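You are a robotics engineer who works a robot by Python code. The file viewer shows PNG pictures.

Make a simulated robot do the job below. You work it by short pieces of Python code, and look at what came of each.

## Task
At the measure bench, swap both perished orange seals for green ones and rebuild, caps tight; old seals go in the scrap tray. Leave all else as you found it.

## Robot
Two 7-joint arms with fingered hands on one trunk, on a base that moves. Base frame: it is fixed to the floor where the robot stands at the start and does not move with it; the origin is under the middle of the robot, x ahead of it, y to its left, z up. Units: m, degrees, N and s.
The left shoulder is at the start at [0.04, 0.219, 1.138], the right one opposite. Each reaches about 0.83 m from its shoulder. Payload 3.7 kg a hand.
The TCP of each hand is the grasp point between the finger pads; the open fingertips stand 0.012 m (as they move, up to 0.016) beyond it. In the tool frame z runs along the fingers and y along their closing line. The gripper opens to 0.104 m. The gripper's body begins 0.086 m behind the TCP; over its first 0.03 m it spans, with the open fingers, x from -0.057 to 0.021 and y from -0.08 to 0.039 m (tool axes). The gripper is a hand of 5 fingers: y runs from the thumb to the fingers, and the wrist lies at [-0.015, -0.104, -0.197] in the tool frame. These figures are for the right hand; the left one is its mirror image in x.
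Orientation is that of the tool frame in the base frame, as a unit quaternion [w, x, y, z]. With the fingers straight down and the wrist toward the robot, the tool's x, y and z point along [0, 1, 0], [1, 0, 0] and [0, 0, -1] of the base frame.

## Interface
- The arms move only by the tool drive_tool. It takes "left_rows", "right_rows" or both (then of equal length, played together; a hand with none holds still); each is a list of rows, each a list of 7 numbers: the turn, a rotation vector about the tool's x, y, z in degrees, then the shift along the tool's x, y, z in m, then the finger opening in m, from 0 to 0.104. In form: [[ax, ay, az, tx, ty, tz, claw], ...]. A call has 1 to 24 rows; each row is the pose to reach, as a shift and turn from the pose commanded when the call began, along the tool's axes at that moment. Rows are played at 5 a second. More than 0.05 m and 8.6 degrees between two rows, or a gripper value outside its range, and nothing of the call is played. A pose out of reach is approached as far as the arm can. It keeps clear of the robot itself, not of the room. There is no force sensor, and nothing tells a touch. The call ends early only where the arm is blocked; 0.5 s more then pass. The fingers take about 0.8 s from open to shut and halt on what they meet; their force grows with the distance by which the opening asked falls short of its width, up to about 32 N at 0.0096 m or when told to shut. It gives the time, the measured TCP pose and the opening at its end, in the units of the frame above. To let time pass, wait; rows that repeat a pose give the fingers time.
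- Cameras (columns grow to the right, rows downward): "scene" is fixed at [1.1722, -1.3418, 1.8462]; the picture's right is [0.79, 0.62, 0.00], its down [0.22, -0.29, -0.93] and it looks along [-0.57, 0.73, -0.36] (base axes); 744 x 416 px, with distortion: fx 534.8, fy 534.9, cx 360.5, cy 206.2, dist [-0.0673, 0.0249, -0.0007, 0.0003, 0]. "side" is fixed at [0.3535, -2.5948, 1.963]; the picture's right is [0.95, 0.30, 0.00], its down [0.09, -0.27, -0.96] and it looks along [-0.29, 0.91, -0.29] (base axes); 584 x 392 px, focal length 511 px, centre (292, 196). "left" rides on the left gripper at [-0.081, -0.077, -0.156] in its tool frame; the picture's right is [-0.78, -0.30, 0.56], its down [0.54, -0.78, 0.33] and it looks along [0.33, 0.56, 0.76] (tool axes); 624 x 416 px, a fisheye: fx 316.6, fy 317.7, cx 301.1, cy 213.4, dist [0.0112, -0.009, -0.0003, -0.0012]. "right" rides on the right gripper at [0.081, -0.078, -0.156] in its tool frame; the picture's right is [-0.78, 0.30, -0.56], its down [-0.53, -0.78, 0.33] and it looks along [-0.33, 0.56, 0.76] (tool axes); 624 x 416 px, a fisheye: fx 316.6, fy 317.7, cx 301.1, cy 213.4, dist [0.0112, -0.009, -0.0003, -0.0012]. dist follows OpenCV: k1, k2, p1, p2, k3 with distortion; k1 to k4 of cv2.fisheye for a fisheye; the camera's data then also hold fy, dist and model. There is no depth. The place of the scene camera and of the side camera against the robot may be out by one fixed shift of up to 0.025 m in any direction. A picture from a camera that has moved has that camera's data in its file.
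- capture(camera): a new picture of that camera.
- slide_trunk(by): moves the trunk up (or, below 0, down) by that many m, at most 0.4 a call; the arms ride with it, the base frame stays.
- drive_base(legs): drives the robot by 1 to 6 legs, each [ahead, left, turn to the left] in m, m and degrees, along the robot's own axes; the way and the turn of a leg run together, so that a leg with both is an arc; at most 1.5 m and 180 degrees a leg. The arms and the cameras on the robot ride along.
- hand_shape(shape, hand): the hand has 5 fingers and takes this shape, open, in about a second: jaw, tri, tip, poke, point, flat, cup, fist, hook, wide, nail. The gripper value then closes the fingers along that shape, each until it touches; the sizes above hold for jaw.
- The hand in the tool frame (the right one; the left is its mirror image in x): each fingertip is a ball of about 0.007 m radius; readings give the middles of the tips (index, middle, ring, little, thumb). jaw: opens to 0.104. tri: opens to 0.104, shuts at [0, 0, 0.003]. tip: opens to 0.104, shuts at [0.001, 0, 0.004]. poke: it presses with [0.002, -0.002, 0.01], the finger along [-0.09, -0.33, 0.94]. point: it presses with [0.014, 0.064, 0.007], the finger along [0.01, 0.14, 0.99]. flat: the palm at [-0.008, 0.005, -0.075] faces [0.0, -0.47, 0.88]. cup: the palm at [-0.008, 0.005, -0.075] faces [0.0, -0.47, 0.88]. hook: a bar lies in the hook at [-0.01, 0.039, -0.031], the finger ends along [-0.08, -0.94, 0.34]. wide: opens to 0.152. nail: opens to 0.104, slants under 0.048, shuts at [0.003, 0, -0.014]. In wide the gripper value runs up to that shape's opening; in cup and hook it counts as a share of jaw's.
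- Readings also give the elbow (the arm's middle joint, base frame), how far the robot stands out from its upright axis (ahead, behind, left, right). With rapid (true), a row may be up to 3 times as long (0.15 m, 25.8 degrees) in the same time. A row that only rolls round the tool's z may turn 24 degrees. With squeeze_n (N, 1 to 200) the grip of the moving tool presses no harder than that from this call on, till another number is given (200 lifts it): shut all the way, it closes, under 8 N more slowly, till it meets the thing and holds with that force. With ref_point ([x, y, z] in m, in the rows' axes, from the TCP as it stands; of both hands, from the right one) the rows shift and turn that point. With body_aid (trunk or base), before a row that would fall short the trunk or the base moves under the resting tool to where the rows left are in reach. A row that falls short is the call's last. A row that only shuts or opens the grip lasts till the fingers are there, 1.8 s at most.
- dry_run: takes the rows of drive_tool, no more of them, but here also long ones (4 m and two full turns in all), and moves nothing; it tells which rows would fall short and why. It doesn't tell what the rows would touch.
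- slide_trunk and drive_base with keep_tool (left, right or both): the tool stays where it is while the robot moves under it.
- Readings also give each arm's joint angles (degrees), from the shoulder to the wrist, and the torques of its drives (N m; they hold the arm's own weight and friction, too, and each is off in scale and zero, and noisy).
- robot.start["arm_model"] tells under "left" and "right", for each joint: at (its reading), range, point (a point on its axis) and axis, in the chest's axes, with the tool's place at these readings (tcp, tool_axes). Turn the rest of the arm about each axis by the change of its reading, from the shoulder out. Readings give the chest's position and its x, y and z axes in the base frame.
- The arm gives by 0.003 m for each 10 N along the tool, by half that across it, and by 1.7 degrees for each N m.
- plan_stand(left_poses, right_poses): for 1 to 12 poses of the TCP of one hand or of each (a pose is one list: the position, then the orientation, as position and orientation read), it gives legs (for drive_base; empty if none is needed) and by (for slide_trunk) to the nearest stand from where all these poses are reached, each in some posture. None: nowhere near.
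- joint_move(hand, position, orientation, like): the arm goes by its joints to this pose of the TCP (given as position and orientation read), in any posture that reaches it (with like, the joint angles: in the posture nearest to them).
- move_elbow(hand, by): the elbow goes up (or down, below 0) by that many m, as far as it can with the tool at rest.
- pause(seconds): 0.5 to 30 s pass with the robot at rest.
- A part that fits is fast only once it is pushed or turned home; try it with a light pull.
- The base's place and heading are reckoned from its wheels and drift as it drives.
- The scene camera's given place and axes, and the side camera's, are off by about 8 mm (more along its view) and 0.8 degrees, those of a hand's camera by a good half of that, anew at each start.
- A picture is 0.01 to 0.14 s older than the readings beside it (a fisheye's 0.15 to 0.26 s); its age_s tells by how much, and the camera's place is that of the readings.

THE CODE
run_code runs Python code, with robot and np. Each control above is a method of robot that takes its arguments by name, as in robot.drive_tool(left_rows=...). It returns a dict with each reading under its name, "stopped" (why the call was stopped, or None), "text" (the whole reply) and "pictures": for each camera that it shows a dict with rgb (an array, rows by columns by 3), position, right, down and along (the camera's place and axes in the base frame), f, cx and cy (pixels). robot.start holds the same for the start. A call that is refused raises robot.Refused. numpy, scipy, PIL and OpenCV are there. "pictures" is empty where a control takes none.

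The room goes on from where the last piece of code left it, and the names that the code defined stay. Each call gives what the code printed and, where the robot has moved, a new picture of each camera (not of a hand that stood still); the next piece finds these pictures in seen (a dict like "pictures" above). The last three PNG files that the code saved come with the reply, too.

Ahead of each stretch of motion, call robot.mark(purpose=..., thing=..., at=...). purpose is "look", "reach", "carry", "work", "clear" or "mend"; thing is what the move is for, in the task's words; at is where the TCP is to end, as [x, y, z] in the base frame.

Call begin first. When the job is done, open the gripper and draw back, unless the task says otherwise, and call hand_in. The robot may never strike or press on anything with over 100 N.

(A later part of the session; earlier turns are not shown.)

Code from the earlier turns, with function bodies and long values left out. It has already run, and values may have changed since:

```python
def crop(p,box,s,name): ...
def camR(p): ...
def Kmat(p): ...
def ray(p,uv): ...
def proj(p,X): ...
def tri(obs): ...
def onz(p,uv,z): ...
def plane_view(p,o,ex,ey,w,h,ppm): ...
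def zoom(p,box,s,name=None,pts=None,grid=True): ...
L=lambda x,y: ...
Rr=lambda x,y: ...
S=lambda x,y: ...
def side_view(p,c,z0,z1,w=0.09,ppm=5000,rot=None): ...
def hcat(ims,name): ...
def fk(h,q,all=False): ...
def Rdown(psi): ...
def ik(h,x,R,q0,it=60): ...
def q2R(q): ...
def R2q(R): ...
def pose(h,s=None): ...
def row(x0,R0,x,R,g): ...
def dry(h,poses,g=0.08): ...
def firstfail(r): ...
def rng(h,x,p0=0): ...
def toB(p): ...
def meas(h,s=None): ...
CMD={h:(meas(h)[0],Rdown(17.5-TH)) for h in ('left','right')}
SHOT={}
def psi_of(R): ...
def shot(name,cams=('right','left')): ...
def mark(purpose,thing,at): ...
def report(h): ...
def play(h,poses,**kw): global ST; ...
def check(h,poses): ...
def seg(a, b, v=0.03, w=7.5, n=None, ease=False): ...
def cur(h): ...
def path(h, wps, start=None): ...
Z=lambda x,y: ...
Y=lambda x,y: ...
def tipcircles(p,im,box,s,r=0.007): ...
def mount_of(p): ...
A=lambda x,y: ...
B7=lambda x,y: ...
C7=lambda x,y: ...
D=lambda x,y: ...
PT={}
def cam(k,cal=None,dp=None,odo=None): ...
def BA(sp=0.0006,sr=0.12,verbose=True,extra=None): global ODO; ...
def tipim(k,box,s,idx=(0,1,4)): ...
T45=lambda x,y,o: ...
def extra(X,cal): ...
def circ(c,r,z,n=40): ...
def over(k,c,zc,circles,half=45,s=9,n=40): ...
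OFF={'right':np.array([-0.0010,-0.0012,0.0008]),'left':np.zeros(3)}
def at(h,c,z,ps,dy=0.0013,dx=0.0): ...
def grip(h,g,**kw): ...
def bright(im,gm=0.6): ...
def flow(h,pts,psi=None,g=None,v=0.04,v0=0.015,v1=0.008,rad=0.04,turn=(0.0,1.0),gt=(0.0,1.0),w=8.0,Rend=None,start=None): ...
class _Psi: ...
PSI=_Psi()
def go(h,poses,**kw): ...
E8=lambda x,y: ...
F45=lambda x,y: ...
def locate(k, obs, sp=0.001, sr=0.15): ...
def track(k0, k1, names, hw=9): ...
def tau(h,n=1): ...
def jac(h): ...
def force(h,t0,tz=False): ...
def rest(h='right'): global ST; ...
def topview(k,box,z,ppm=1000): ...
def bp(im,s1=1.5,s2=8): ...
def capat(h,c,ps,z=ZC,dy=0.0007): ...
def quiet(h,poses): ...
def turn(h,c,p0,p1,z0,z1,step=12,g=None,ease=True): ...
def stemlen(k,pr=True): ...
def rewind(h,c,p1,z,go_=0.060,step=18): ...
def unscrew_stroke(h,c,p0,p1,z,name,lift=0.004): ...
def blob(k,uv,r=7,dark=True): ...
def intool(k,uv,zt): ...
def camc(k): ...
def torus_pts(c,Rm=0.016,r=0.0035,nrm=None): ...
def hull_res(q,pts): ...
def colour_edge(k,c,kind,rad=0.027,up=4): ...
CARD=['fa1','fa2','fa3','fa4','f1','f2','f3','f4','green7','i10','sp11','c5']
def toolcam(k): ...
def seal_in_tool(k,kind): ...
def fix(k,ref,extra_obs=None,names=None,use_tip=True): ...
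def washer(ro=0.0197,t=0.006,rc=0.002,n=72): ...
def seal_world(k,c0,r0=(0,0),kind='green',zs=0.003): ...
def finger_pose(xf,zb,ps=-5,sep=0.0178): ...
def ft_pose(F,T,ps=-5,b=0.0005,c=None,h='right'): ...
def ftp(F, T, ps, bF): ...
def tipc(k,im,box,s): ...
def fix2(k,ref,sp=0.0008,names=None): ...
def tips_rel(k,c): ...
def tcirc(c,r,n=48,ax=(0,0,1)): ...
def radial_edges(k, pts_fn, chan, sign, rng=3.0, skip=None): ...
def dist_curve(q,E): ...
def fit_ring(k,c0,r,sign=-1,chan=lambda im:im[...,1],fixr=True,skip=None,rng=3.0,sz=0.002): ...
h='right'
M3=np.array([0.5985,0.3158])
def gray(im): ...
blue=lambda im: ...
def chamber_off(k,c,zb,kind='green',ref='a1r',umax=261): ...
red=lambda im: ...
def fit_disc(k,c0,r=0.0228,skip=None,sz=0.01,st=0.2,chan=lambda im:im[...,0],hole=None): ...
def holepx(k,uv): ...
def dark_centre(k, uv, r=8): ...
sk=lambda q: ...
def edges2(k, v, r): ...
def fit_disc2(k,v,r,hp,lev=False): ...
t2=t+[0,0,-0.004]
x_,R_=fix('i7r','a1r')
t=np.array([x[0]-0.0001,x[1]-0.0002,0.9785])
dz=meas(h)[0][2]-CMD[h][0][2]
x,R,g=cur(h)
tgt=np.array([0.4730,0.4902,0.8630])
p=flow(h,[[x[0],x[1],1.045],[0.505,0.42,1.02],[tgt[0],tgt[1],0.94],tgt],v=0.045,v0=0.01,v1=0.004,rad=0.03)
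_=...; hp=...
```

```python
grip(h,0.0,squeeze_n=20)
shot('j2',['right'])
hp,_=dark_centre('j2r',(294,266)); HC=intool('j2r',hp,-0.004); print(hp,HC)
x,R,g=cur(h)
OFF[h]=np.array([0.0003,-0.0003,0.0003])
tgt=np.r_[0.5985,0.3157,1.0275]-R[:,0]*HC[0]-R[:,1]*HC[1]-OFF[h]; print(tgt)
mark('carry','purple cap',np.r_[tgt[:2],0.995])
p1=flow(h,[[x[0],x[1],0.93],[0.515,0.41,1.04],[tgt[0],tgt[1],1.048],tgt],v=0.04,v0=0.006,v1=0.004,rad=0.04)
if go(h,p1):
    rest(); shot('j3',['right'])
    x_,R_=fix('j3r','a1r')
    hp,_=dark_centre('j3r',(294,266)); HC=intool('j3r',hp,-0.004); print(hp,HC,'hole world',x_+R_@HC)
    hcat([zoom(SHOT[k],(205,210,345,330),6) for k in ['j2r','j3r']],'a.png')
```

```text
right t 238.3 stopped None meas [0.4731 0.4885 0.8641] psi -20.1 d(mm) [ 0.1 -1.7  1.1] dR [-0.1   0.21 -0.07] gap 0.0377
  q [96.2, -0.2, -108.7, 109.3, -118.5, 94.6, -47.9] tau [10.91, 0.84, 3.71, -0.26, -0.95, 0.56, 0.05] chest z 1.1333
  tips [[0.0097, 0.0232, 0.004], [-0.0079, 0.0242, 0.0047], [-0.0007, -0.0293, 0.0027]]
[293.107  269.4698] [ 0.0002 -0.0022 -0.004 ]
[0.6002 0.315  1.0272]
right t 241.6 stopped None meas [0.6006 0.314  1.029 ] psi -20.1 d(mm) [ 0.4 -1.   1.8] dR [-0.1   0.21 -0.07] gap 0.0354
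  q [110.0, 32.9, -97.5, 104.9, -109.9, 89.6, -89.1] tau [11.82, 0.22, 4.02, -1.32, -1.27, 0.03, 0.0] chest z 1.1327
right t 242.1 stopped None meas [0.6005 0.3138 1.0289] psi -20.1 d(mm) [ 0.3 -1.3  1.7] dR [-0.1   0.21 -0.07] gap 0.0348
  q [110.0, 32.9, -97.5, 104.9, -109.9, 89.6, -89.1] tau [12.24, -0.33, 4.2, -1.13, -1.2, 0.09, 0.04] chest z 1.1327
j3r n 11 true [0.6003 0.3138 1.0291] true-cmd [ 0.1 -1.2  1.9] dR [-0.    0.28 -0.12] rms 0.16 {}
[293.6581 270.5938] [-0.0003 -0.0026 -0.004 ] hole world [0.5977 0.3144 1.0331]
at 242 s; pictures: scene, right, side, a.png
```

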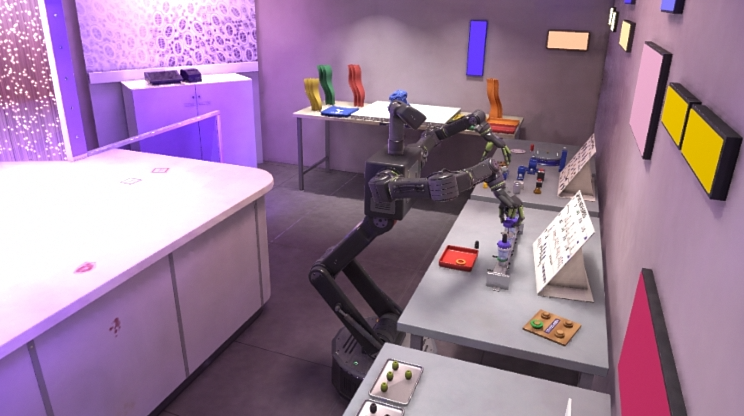

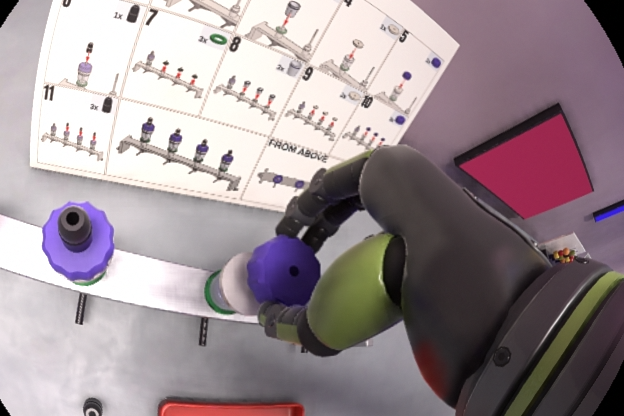

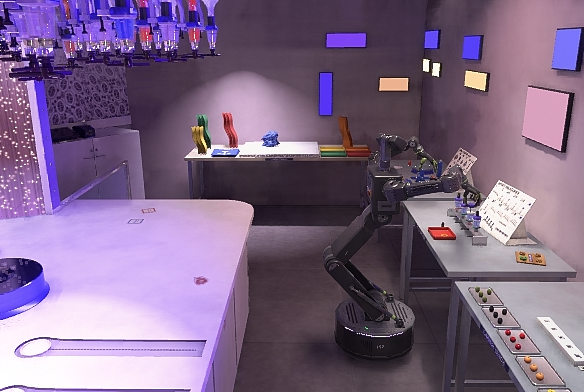

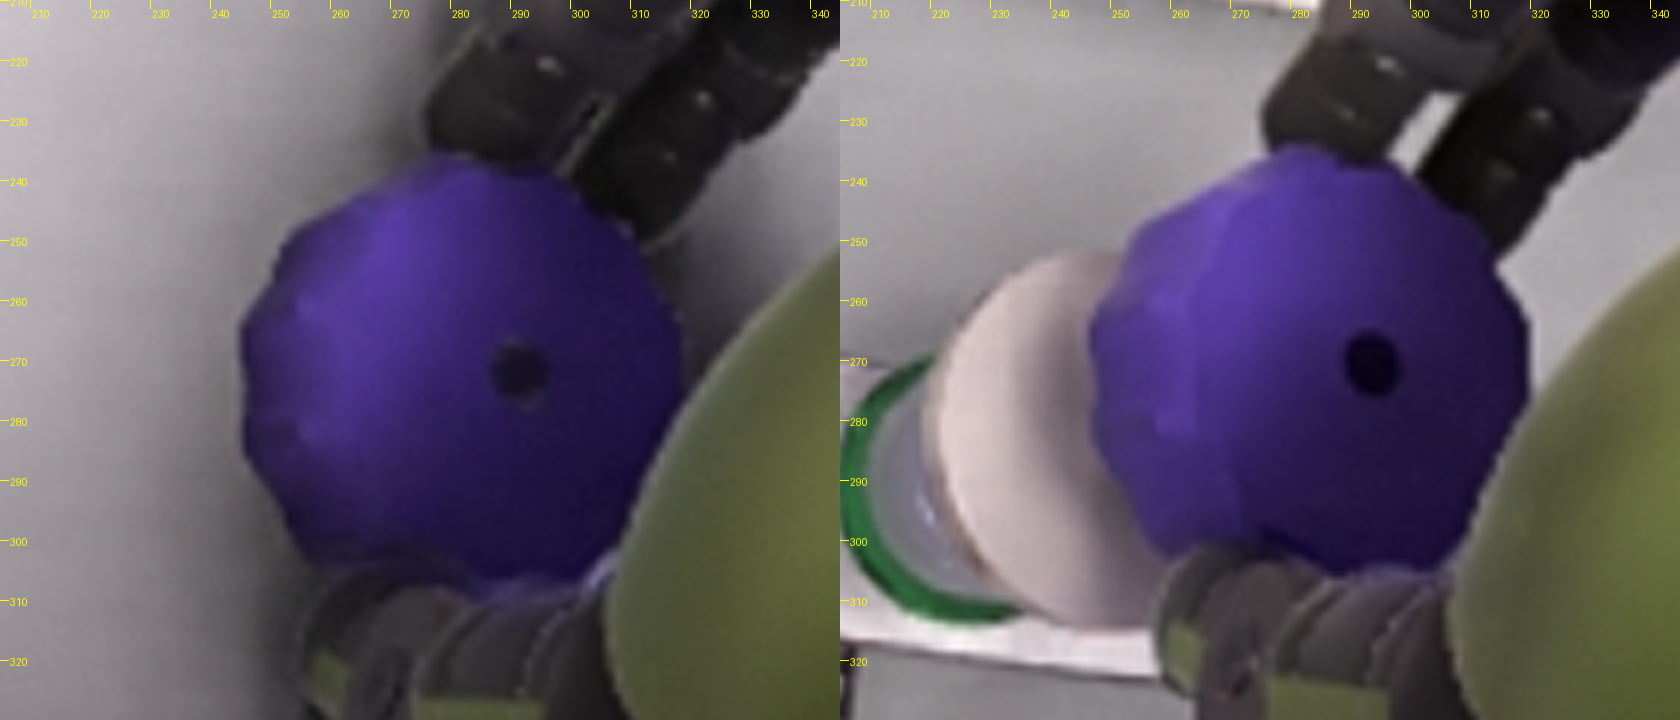

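```python
x,R,g=cur(h)
t=x+[0.0008,0.0012,-0.0035]
t2=t+[0,0,-0.0055]
play(h,seg((x,R,g),(t,R,g),n=2)+seg((t,R,g),(t2,R,g),n=5))
rest(); shot('j4',['right']); x_,R_=fix('j4r','a1r')
hp,_=dark_centre('j4r',(293.6,270.6)); print(hp,_, 'hole world',x_+R_@intool('j4r',hp,-0.004))
zoom(SHOT['j4r'],(195,215,345,325),8,'a.png')
```

```text
right t 243.6 stopped None meas [0.6019 0.3152 1.0234] psi -20.1 d(mm) [ 0.9 -1.   5.2] dR [-0.05  0.1  -0.07] gap 0.0348
  q [109.2, 32.7, -97.8, 104.7, -110.7, 89.0, -88.8] tau [9.0, -0.85, 2.58, -0.93, -0.6, 0.17, 0.04] chest z 1.1323
right t 244.1 stopped None meas [0.6019 0.3153 1.0234] psi -20.1 d(mm) [ 0.9 -0.9  5.2] dR [-0.05  0.1  -0.07] gap 0.0349
  q [109.2, 32.6, -97.8, 104.6, -110.7, 89.1, -88.7] tau [9.31, -0.66, 2.52, -0.99, -0.51, 0.12, 0.0] chest z 1.1323
j4r n 11 true [0.6019 0.3156 1.0234] true-cmd [ 0.9 -0.6  5.2] dR [ 0.08  0.15 -0.13] rms 0.13 {}
[293.8777 270.4115] (9.3, 11.2) hole world [0.5994 0.3161 1.0274]
at 244 s; pictures: scene, right, side, a.png
```

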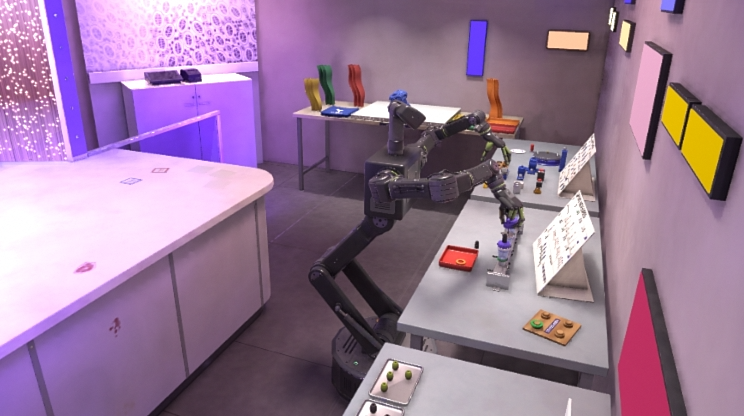

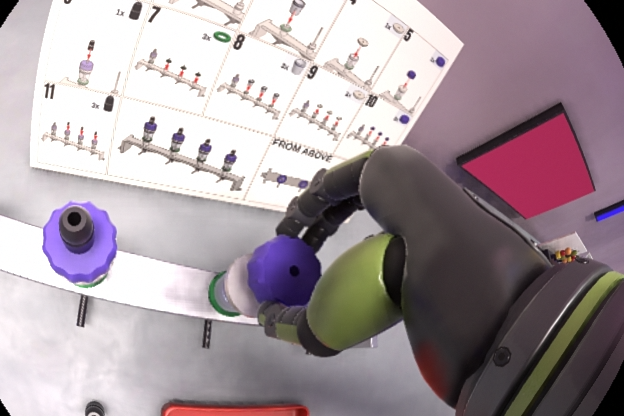

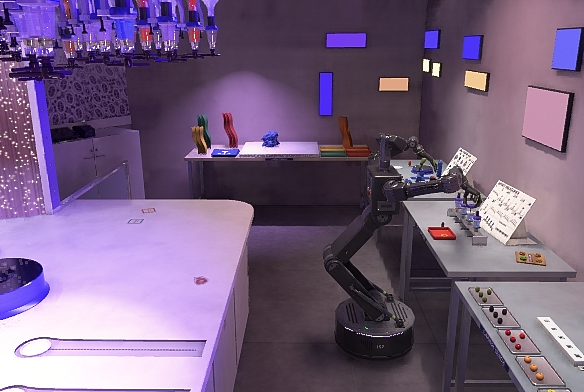

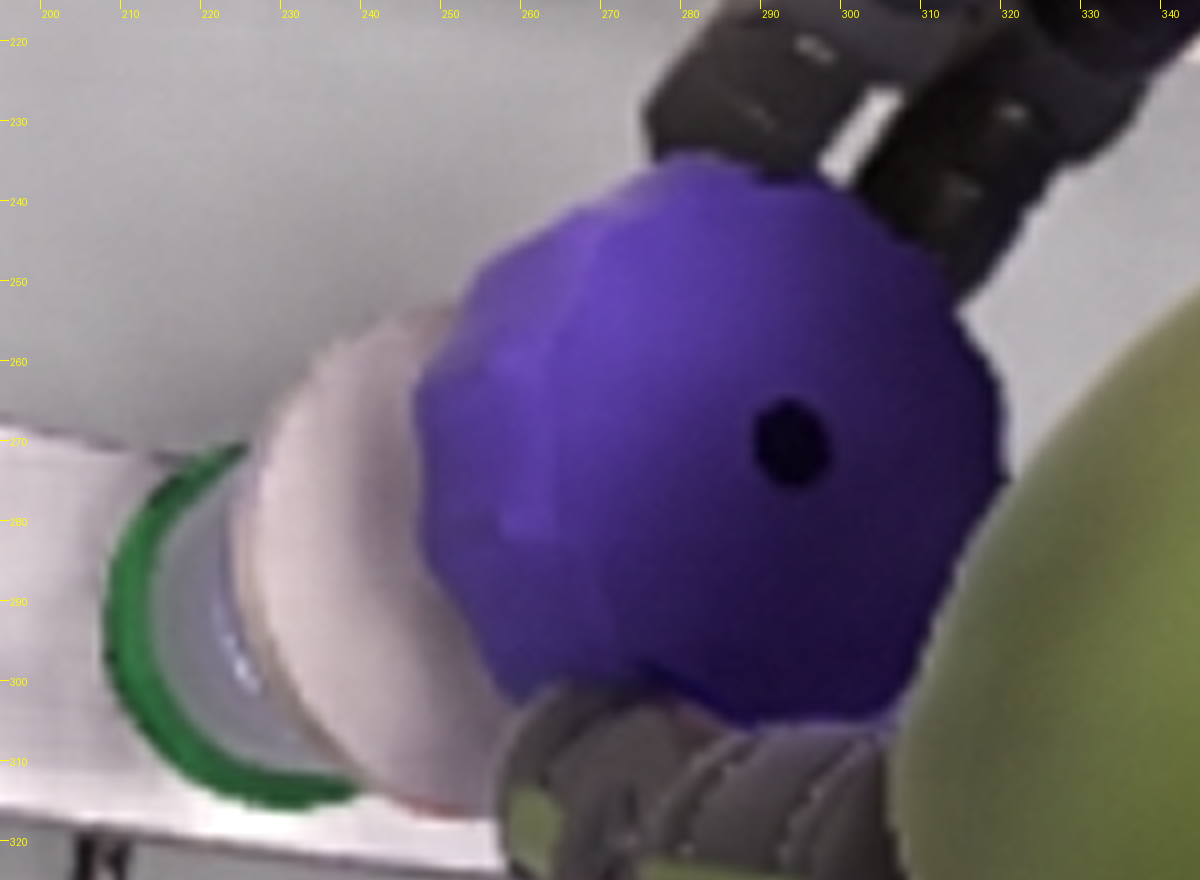

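```python
x,R,g=cur(h)
t=x+[-0.0002,0,0.0025]
t2=t+[-0.0009,-0.0004,0]
play(h,[(t,R,g),((t+t2)/2,R,g),(t2,R,g)])
rest(); shot('j5',['right']); x_,R_=fix('j5r','a1r')
hp,_=dark_centre('j5r',(293.6,270.6)); print(hp,_, 'hole world',x_+R_@intool('j5r',hp,-0.004))
```

```text
right t 244.8 stopped None meas [0.6016 0.3151 1.0236] psi -20.1 d(mm) [ 1.7 -0.7  2.9] dR [-0.05  0.1  -0.07] gap 0.0349
  q [109.3, 32.7, -97.8, 104.8, -110.6, 89.2, -88.7] tau [10.3, 0.16, 3.02, -0.85, -0.66, 0.17, 0.01] chest z 1.1331
right t 245.3 stopped None meas [0.6016 0.3151 1.0236] psi -20.1 d(mm) [ 1.7 -0.7  2.9] dR [-0.05  0.1  -0.07] gap 0.0349
  q [109.3, 32.7, -97.8, 104.8, -110.6, 89.2, -88.7] tau [10.42, -0.07, 3.1, -0.81, -0.54, 0.22, -0.02] chest z 1.1331
j5r n 11 true [0.6016 0.3155 1.0235] true-cmd [ 1.7 -0.3  2.8] dR [ 0.05  0.17 -0.12] rms 0.13 {}
[293.8945 270.3933] (9.3, 11.0) hole world [0.5992 0.3159 1.0275]
at 245 s; pictures: scene, side
```

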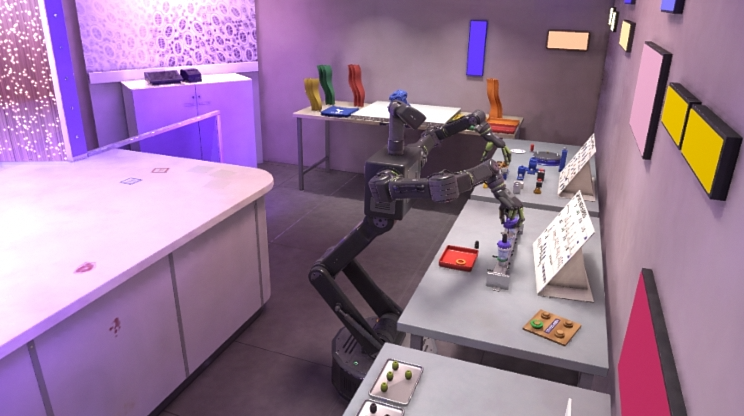

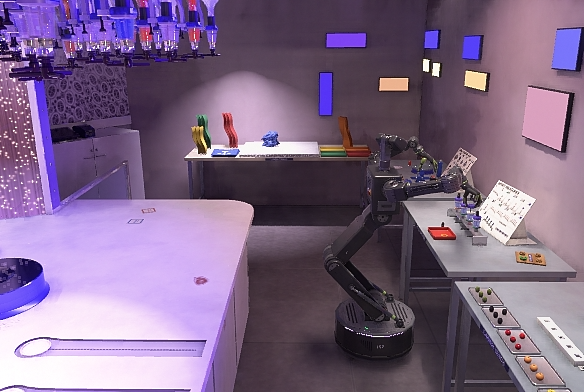

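```python
def spin(h,hole_tool,p1,dz=0.0,dxy=(0,0),n=None,step=6,start=None,g=None):
    x,R,g0=start or cur(h); p0=psi_of(R) if start else PSI[h]; c=x+R[:,0]*hole_tool[0]+R[:,1]*hole_tool[1]
    n=n or int(np.ceil(abs(p1-p0)/step)); out=[]
    for t in np.arange(1,n+1)/n:
        Rn=Rdown(p0+(p1-p0)*t); out.append((c+np.r_[dxy,dz]*t-Rn[:,0]*hole_tool[0]-Rn[:,1]*hole_tool[1],Rn,g0 if g is None else g))
    return out
HC=intool('j5r',hp,-0.004)
play(h,spin(h,HC,-8,dz=0.0005,n=4))
rest(); shot('j6',['right']); x_,R_=fix('j6r','a1r')
hp,_=dark_centre('j6r',(293.6,270.6)); print(hp,_, 'hole world',x_+R_@intool('j6r',hp,-0.004))
```

```text
right t 246.4 stopped None meas [0.6009 0.3157 1.0231] psi -8.4 d(mm) [ 1.  -0.6  1.9] dR [-0.13 -0.22 -0.39] gap 0.0349
  q [108.7, 36.6, -96.9, 107.1, -111.1, 82.4, -99.8] tau [10.0, -0.5, 3.44, -0.64, -0.51, 0.11, -0.04] chest z 1.1331
right t 246.9 stopped None meas [0.6008 0.3159 1.023 ] psi -8.3 d(mm) [ 0.9 -0.5  1.8] dR [-0.13 -0.22 -0.31] gap 0.0349
  q [108.7, 36.6, -96.9, 107.1, -111.1, 82.3, -99.8] tau [10.29, -0.08, 3.38, -0.75, -0.54, 0.06, -0.02] chest z 1.1331
j6r n 10 true [0.6009 0.3153 1.0234] true-cmd [ 1.  -1.1  2.2] dR [-0.   -0.16 -0.38] rms 0.18 {}
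[293.6295 270.4051] (8.9, 11.3) hole world [0.5983 0.3154 1.0274]
at 247 s; pictures: scene, right, side
```

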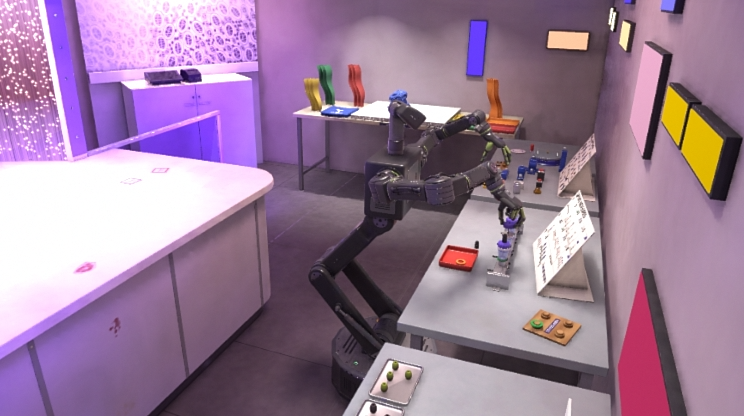

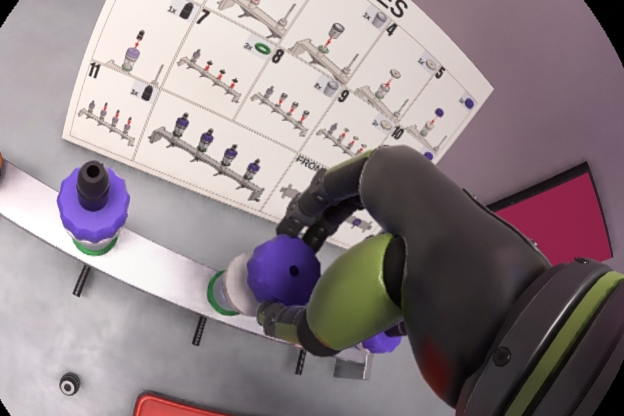

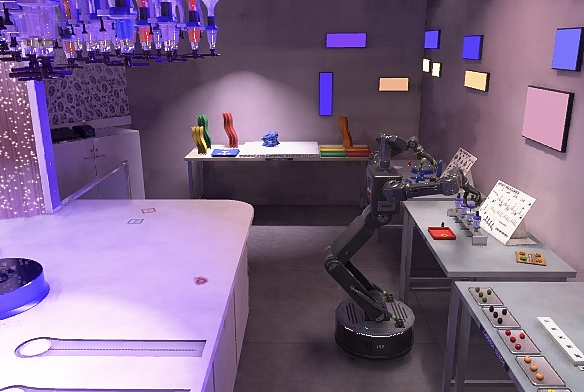

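```python
import io,contextlib
def tippx(k,uv):
    return blob(k,uv,r=5.5)
obs=[]
for k,uv in [('h7r',(331,250.5)),('h9r',(334.3,250)),('h10r',(338.3,247.5)),('h11r',(340,246.5)),('e1r',(337,247.5)),('e2r',(342.5,246.5)),('d3r',(323.7,258)),('d4r',(322,258)),('i9r',(325.3,258)),('i7r',(290.6,271.4)),('h2r',(267,280))]:
    with contextlib.redirect_stdout(io.StringIO()):
        try: fix(k,'a1r')
        except Exception as e: fix2(k,'a1r')
    q=tippx(k,uv) if k not in('i7r','h2r') else np.array(uv)
    print(k,q.round(1),onz(cam(k),q,1.0094),cam(k)['tool'][0]); obs.append((cam(k),q))
print(tri(obs[:-1]))
hcat([zoom(SHOT[k],(int(uv[0])-15,int(uv[1])-12,int(uv[0])+10,int(uv[1])+12),12,pts=None) for k,uv in [('h7r',(331,250.5)),('h11r',(340,246.5)),('i9r',(325.3,258)),('i7r',(290.6,271.4)),('h2r',(267,280))]],'a.png')
```

```text
h7r [330.3 250.2] [0.5982 0.3159 1.0094] [0.5981 0.3125 0.9683]
h9r [334.3 250.4] [0.5978 0.3157 1.0094] [0.5982 0.3137 0.9669]
h10r [338.6 247.5] [0.5981 0.3157 1.0094] [0.598  0.3139 0.9638]
h11r [339.6 247.2] [0.5977 0.3157 1.0094] [0.5979 0.3131 0.9622]
e1r [336.9 247.6] [0.598  0.3159 1.0094] [0.5974 0.3137 0.9649]
e2r [342.4 246.4] [0.5982 0.3156 1.0094] [0.5976 0.3143 0.9619]
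d3r [322.5 259.2] [0.5977 0.3159 1.0094] [0.5996 0.3153 0.9782]
d4r [321.2 258.3] [0.5978 0.3162 1.0094] [0.599  0.3154 0.9792]
i9r [324.3 258.3] [0.5984 0.3157 1.0094] [0.5993 0.317  0.9792]
i7r [290.6 271.4] [0.5979 0.3164 1.0094] [0.5999 0.3169 1.0104]
h2r [267 280] [0.5968 0.3167 1.0094] [0.6009 0.3173 1.0349]
(array([0.5971, 0.3177, 1.0117]), [array([-0. ,  0.3]), array([-0.2, -0.5]), array([-0.1,  0.1]), array([-0.1, -0.8]), array([ 0.2, -0.1]), array([-0.1,  0.1]), array([ 0. , -0.4]), array([ 0.3, -0.1]), array([-0.3,  0.9]), array([0.2, 0.3])])
at 247 s; pictures: a.png
```

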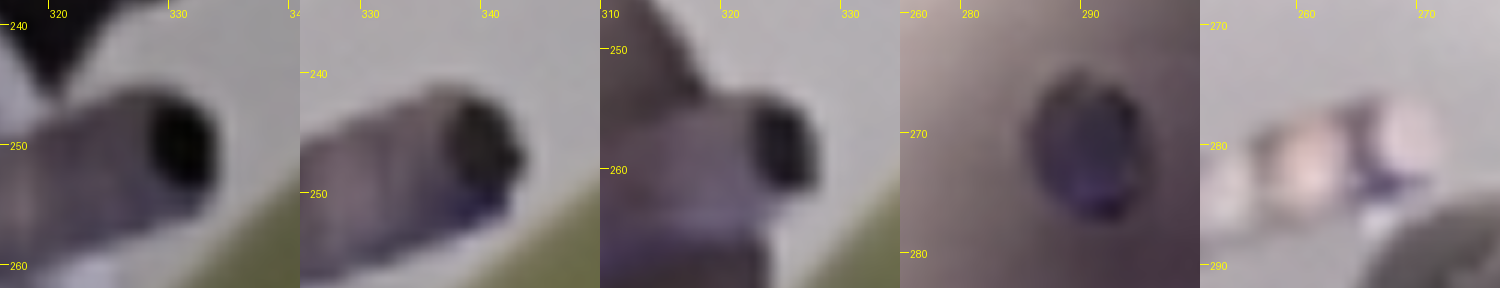

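```python
print(CARD)
for k in ['j1r','j2r','i1r','i3r','d2r','d1r']:
    try: fix(k,'a1r')
    except Exception as e: print(k,e)
ob=[]
for k,uv,r in [('i5r',(28.5,399),5),('i6r',(25,399.5),5),('i7r',(23,401),5),('j1r',(293.9,265.5),8)]:
    q=dark_centre(k,uv,r=r)[0] if r>5 else blob(k,uv,r=4.5); ob.append((cam(k),q)); print(k,q,onz(cam(k),q,0.868),onz(cam(k),q,0.870))
print(tri(ob))
ob=[]
for k,uv,r in [('h2r',(9,232),5),('i1r',(290.8,272.8),8)]:
    q=dark_centre(k,uv,r=r)[0] if r>5 else blob(k,uv,r=4.5); ob.append((cam(k),q)); print(k,q)
print(tri(ob))
hcat([zoom(SHOT['i7r'],(0,370,60,415),10),zoom(SHOT['j1r'],(340,20,520,130),4)],'a.png')
```

```text
['fa1', 'fa2', 'fa3', 'fa4', 'f1', 'f2', 'f3', 'f4', 'green7', 'i10', 'sp11', 'c5']
j1r n 5 true [0.4683 0.4904 0.8728] true-cmd [-4.7  0.2  9.8] dR [0.1  1.14 0.15] rms 1.83 {'fa1': (-2.2, 0.4), 'f2': (-1.9, 1.7), 'c5': (0.3, 1.3), 'lever1': (0.7, 1.2), 'tip2': (2.6, -3.5)}
j2r n 5 true [0.4685 0.4903 0.8729] true-cmd [-4.5  0.1  9.9] dR [0.16 1.11 0.14] rms 1.79 {'fa1': (-2.1, 0.4), 'f2': (-1.9, 1.7), 'c5': (0.3, 1.2), 'lever1': (0.7, 1.1), 'tip2': (2.6, -3.3)}
i1r n 5 true [0.4718 0.4903 0.8864] true-cmd [-2.9  0.8 10.4] dR [0.02 1.26 0.06] rms 1.71 {'f1': (-2.0, 1.6), 'f2': (-1.9, 1.0), 'c5': (0.1, 1.0), 'tip2': (2.8, -2.9)}
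i3r n 5 true [0.469  0.4901 0.9061] true-cmd [-3.2  0.2 10.6] dR [-0.06  1.39 -0.03] rms 1.78 {'f1': (-1.8, 1.5), 'f2': (-1.8, 1.1), 'c5': (0.1, 1.3), 'lever1': (0.6, 0.9), 'tip2': (2.7, -3.4)}
d2r n 5 true [0.4709 0.4909 0.8806] true-cmd [-4.1  0.9  9.7] dR [-0.07  1.31  0.14] rms 1.88 {'f1': (-2.1, 1.7), 'f2': (-2.0, 1.2), 'c5': (0.2, 1.2), 'tip2': (3.1, -3.3)}
d1r n 5 true [0.4731 0.4897 0.8667] true-cmd [-2.  -0.4  7.8] dR [0.26 0.39 0.01] rms 1.01 {'fa1': (-1.3, 0.3), 'f2': (-1.4, 1.2), 'tip2': (1.4, -1.5)}
i5r [ 27.5782 399.0105] [0.4733 0.4887 0.868 ] [0.4739 0.4882 0.87  ]
i6r [ 24.2765 399.2103] [0.4733 0.4887 0.868 ] [0.4739 0.4881 0.87  ]
i7r [ 22.9829 400.9072] [0.4734 0.4886 0.868 ] [0.474  0.4881 0.87  ]
j1r [293.9337 265.4516] [0.4714 0.4854 0.868 ] [0.4708 0.4866 0.87  ]
(array([0.473 , 0.4878, 0.8696]), [array([0.5, 0.9]), array([0.4, 0.9]), array([0.4, 1. ]), array([-2. , -3.7])])
h2r [  8.4724 231.4018]
i1r [290.7532 272.7951]
(array([0.4717, 0.4873, 0.8808]), [array([-0.9,  1.3]), array([-0.6, -2.5])])
at 247 s; pictures: a.png
```

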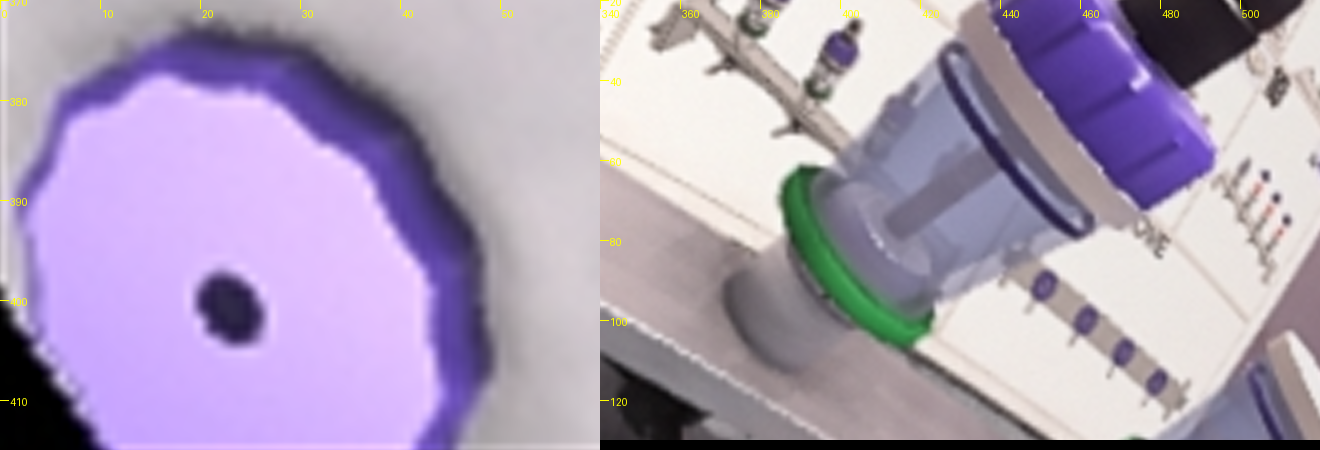

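```python
for k in ['j1r','j2r','i1r','i3r','d2r','d1r']:
    try: fix2(k,'a1r',names=CARD+['lever1'])
    except Exception as e: print(k,e)
ob=[]
for k,uv,r in [('i5r',(28.5,399),5),('i6r',(25,399.5),5),('i7r',(23,401),5),('j1r',(293.9,265.5),8)]:
    q=dark_centre(k,uv,r=r)[0] if r>5 else blob(k,uv,r=4.5); ob.append((cam(k),q)); print(k,q,onz(cam(k),q,0.868),onz(cam(k),q,0.870))
print(tri(ob))
M2=np.array([0.602,0.4364])
hcat([side_view(cam('j1r'),M2,0.915,1.035,w=0.07,ppm=8000),side_view(cam('h4r'),M2,0.915,1.035,w=0.07,ppm=8000),side_view(cam('j1r'),M3,0.915,1.035,w=0.07,ppm=8000)],'a.png')
print(cam('j1r')['position'],cam('h4r')['position'])
```

```text
j1r 4 true [0.4739 0.4888 0.864 ] true-cmd [ 0.9 -1.4  1. ]
j2r 4 true [0.4741 0.4889 0.8642] true-cmd [ 1.1 -1.3  1.2]
i1r 4 true [0.477  0.4887 0.8774] true-cmd [ 2.3 -0.8  1.4]
i3r 4 true [0.4732 0.4888 0.8964] true-cmd [ 1.  -1.1  0.9]
d2r 3 true [0.4766 0.4894 0.8711] true-cmd [ 1.5 -0.7  0.2]
d1r 4 true [0.4759 0.4891 0.8625] true-cmd [ 0.9 -1.   3.6]
i5r [ 27.5782 399.0105] [0.4733 0.4887 0.868 ] [0.4739 0.4882 0.87  ]
i6r [ 24.2765 399.2103] [0.4733 0.4887 0.868 ] [0.4739 0.4881 0.87  ]
i7r [ 22.9829 400.9072] [0.4734 0.4886 0.868 ] [0.474  0.4881 0.87  ]
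j1r [293.9337 265.4516] [0.4744 0.4893 0.868 ] [0.4738 0.4905 0.87  ]
(array([0.4736, 0.4888, 0.8681]), [array([-0.1, -0.3]), array([-0.2, -0.4]), array([-0.2, -0.3]), array([0.8, 1.3])])
[0.4291 0.5844 1.0182] [0.4297 0.6542 1.0362]
at 247 s; pictures: a.png
```

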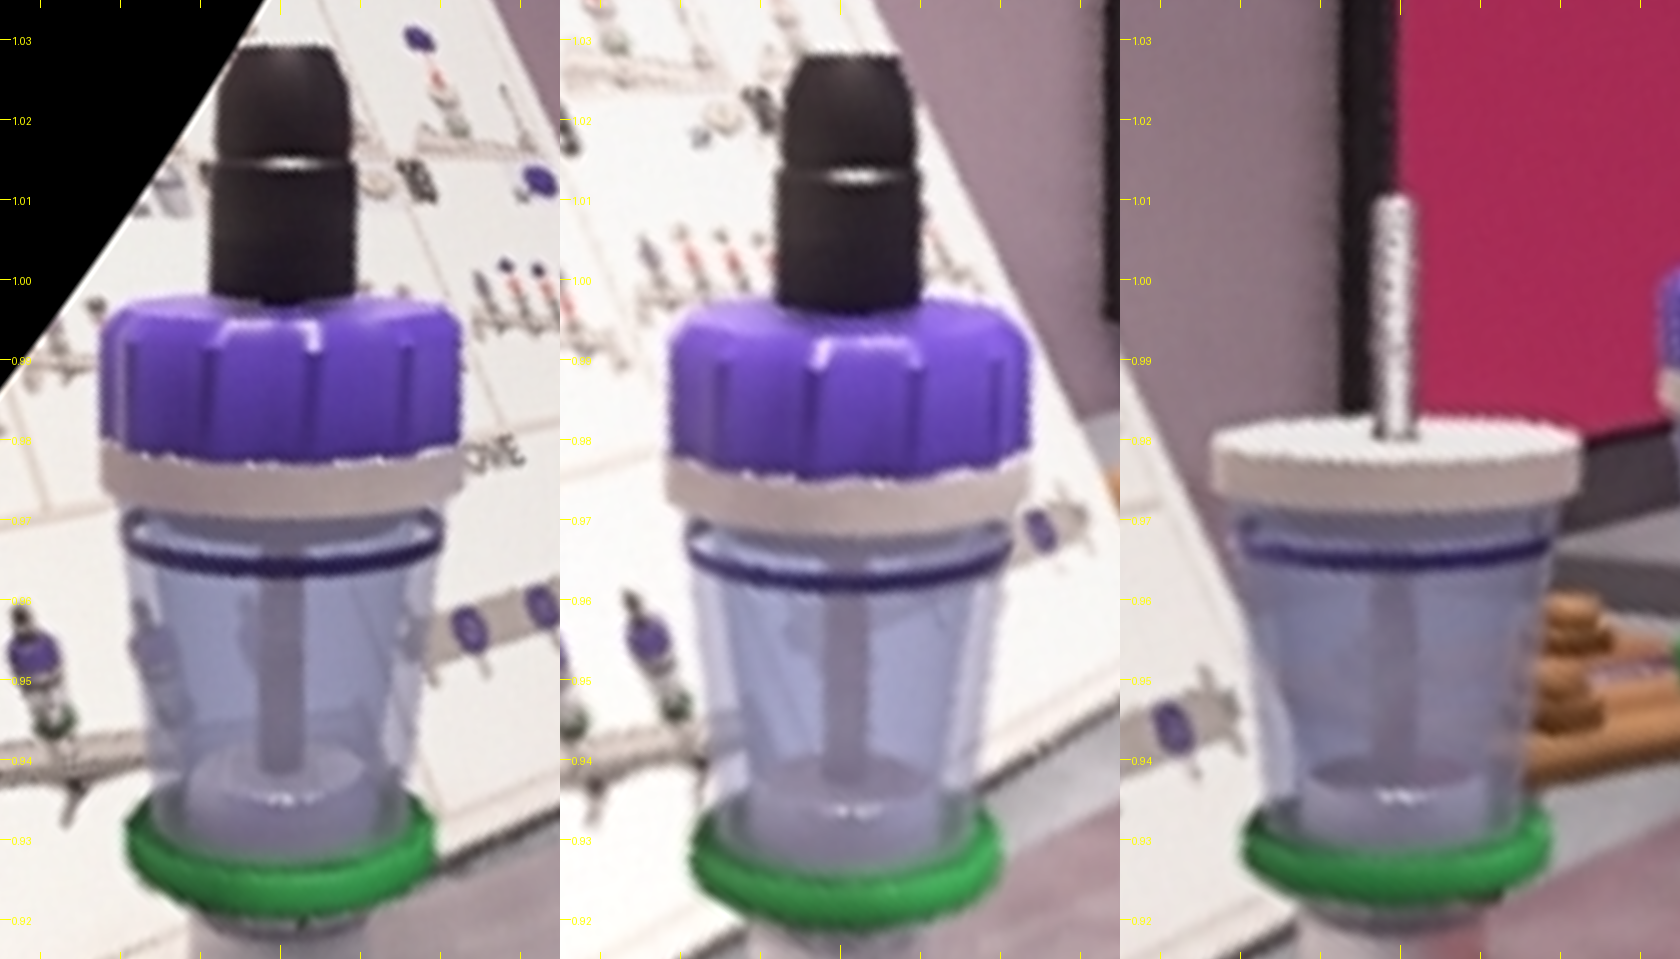

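```python
x,R,g=cur(h)
c=x+R[:,0]*HC[0]+R[:,1]*HC[1]; print(c)
c0=np.array([c[0]+0.0007,c[1]+0.0002,1.0215])
def wob(c0,HC,ps0,dps,a0,a1,r,n,g=0.0):
    out=[]
    for i in range(1,n+1):
        t=i/n; a=np.radians(a0+(a1-a0)*t); Rn=Rdown(ps0+dps*t)
        out.append((c0+r*np.array([np.cos(a),np.sin(a),0])-Rn[:,0]*HC[0]-Rn[:,1]*HC[1],Rn,g))
    return out
play(h,wob(c0,HC,-8,14,200,70,0.0013,5))
rest(); shot('j7',['right']); x_,R_=fix('j7r','a1r')
hp,_=dark_centre('j7r',(293.6,270.6)); print(hp,_, 'hole world',x_+R_@intool('j7r',hp,-0.0036))
```

```text
[0.5974 0.3163 1.0212]
right t 248.1 stopped None meas [0.5995 0.3169 1.0236] psi 5.9 d(mm) [-1.5 -1.4  2.1] dR [-0.06  0.25 -0.13] gap 0.0346
  q [107.3, 40.3, -95.3, 107.3, -108.5, 74.3, -115.3] tau [11.48, -0.52, 4.63, -1.13, -1.01, -0.37, 0.0] chest z 1.1331
right t 248.6 stopped None meas [0.5997 0.3169 1.0236] psi 5.6 d(mm) [-1.3 -1.5  2.1] dR [ 0.03  0.32 -0.39] gap 0.0342
  q [107.2, 40.3, -95.3, 107.3, -108.5, 74.3, -115.3] tau [11.56, -1.23, 4.5, -1.46, -1.29, -0.37, 0.02] chest z 1.1331
j7r n 10 true [0.6003 0.3173 1.0224] true-cmd [-0.7 -1.   0.9] dR [ 0.09  0.31 -0.31] rms 0.23 {}
[292.9814 270.5011] (9.3, 11.2) hole world [0.5977 0.317  1.026 ]
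at 249 s; pictures: scene, right, side
```

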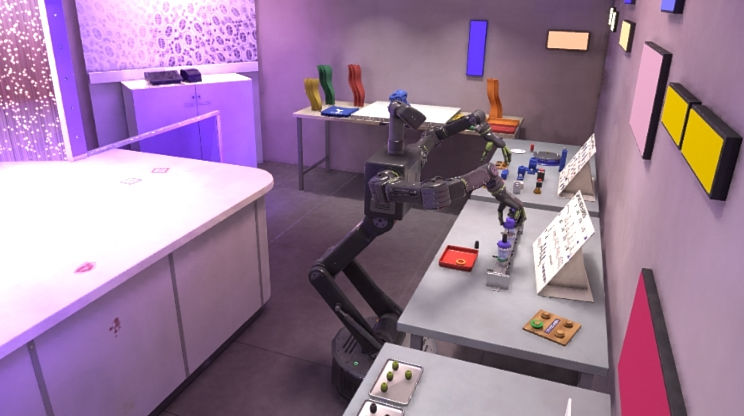

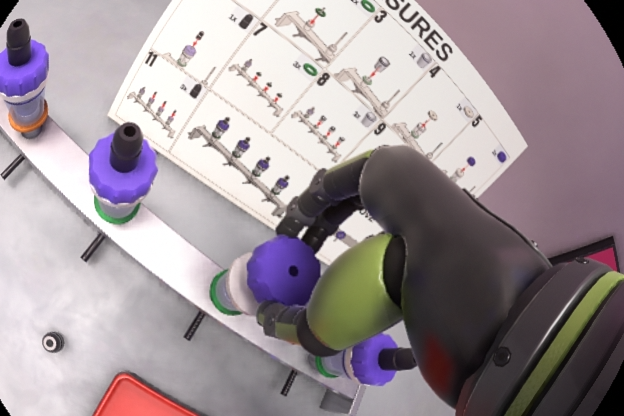

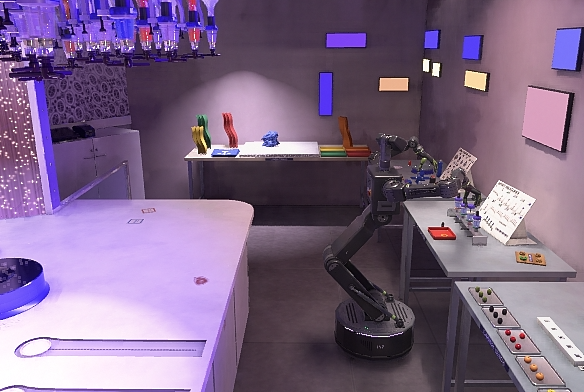

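```python
HC=np.array([-0.0001,-0.0029])
def about(c,HC,ps,z):
    Rn=Rdown(ps); return (np.r_[c,z]-Rn[:,0]*HC[0]-Rn[:,1]*HC[1],Rn,0.0)
cc=np.array([0.5975,0.3169])
play(h,[about(cc,HC,ps,z) for ps,z in [(8,1.0208),(11,1.0195),(14,1.0175),(17,1.0150)]])
dz=meas(h)[0][2]-CMD[h][0][2]
if dz<0.003:
    play(h,[about(cc,HC,ps,z) for ps,z in [(21,1.012),(26,1.0085),(31,1.005),(36,1.002),(40,0.9995),(43,0.9975),(45,0.996)]])
rest(); shot('j8',['right']); stemlen('j8r')
hcat([zoom(SHOT[k],(225,215,345,325),6) for k in ['j8r','c6r']],'a.png')
```

```text
right t 249.8 stopped None meas [0.601  0.3175 1.0165] psi 17.0 d(mm) [ 0.8 -0.4  1.5] dR [-0.08  0.24  0.02] gap 0.0341
  q [105.3, 43.0, -94.2, 106.7, -105.4, 68.0, -128.8] tau [11.26, 0.6, 4.4, -1.62, -1.42, -0.27, -0.07] chest z 1.1331
right t 251.6 stopped None meas [0.5993 0.3181 0.9964] psi 44.8 d(mm) [-0.1 -0.9  0.4] dR [ 0.08  0.35 -0.21] gap 0.0341
  q [100.6, 45.9, -92.4, 100.5, -88.4, 57.5, -168.5] tau [12.83, -1.2, 5.31, -0.87, -0.82, -1.37, 0.06] chest z 1.1306
right t 252.1 stopped None meas [0.5992 0.3181 0.9964] psi 44.8 d(mm) [-0.2 -0.9  0.4] dR [ 0.18  0.29 -0.23] gap 0.0341
  q [100.6, 45.9, -92.4, 100.5, -88.4, 57.5, -168.4] tau [12.86, -1.07, 5.4, -1.03, -0.63, -1.33, 0.03] chest z 1.1306
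j8r stem px 19.2
at 252 s; pictures: scene, right, side, a.png
```

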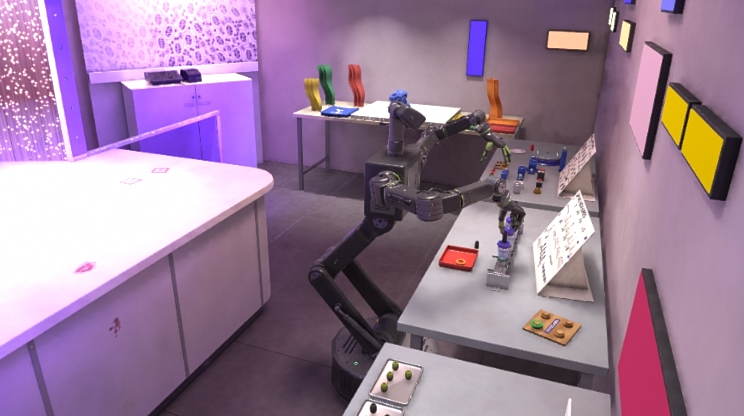

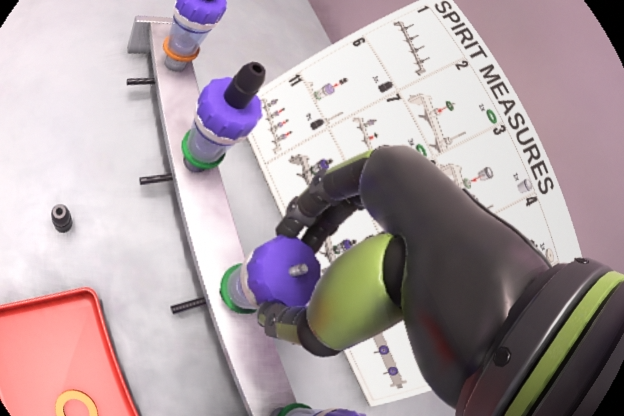

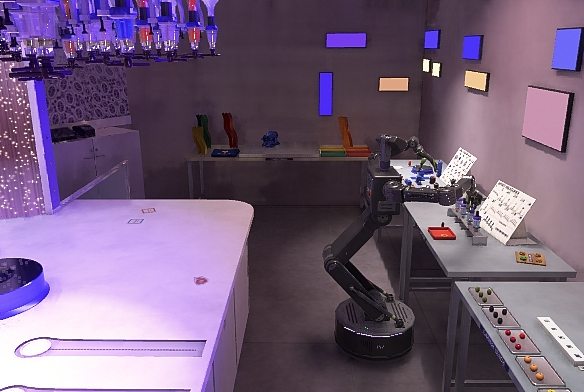

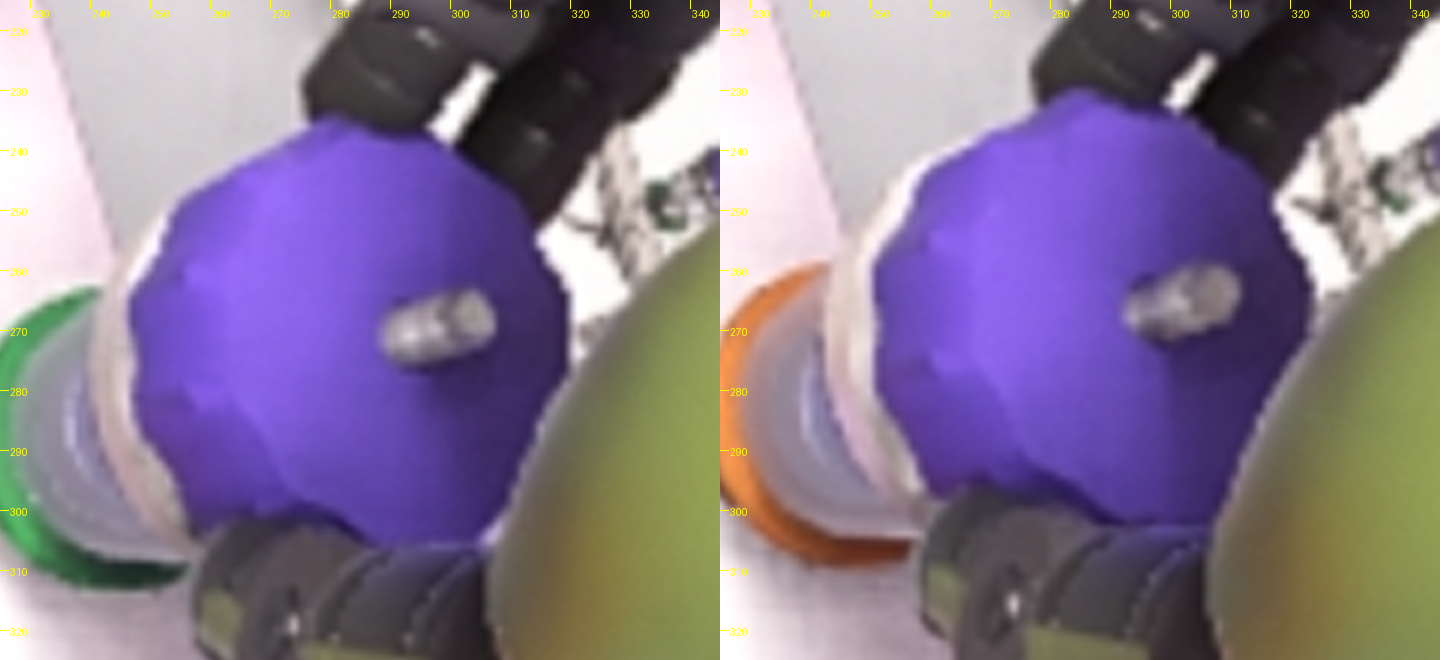

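```python
x_,R_=fix('j8r','a1r')
mark('work','purple cap',np.r_[M3,0.993])
def ease_s(p0,p1,step):
    n=int(np.ceil(abs(p1-p0)/step))+2; w=np.ones(n); w[0]=w[-1]=0.35; w[1]=w[-2]=0.7
    return np.cumsum(w)/w.sum()
cc=np.array([0.5980,0.3166])
p=[about(cc,HC,45,0.9935)]+[about(cc,HC,45-178*t,0.9930-0.0005*t) for t in ease_s(45,-133,14)]
if go(h,p):
    rest(); shot('j9',['right']); stemlen('j9r')
    hcat([zoom(SHOT[k],(225,215,345,325),6) for k in ['j8r','j9r']],'a.png')
```

```text
j8r n 5 true [0.5994 0.3189 0.9957] true-cmd [-0.1 -0.1 -0.3] dR [ 0.29  0.36 -0.38] rms 0.36 {}
right t 255.7 stopped None meas [0.5979 0.314  0.9956] psi -132.6 d(mm) [ 1.8 -0.5  3.1] dR [ 0.2  -0.12  0.38] gap 0.0342
  q [111.5, 1.6, -125.7, 51.5, -56.4, 115.2, -9.2] tau [11.41, 1.51, 1.35, -1.21, 0.49, 0.97, -0.1] chest z 1.1323
right t 256.2 stopped None meas [0.5979 0.3139 0.9956] psi -132.6 d(mm) [ 1.8 -0.6  3.1] dR [ 0.2  -0.12  0.38] gap 0.0342
  q [111.5, 1.6, -125.7, 51.5, -56.4, 115.2, -9.2] tau [11.6, 1.88, 1.36, -1.17, 0.42, 0.97, -0.04] chest z 1.1324
j9r stem px 18.6
at 256 s; pictures: scene, right, side, a.png
```

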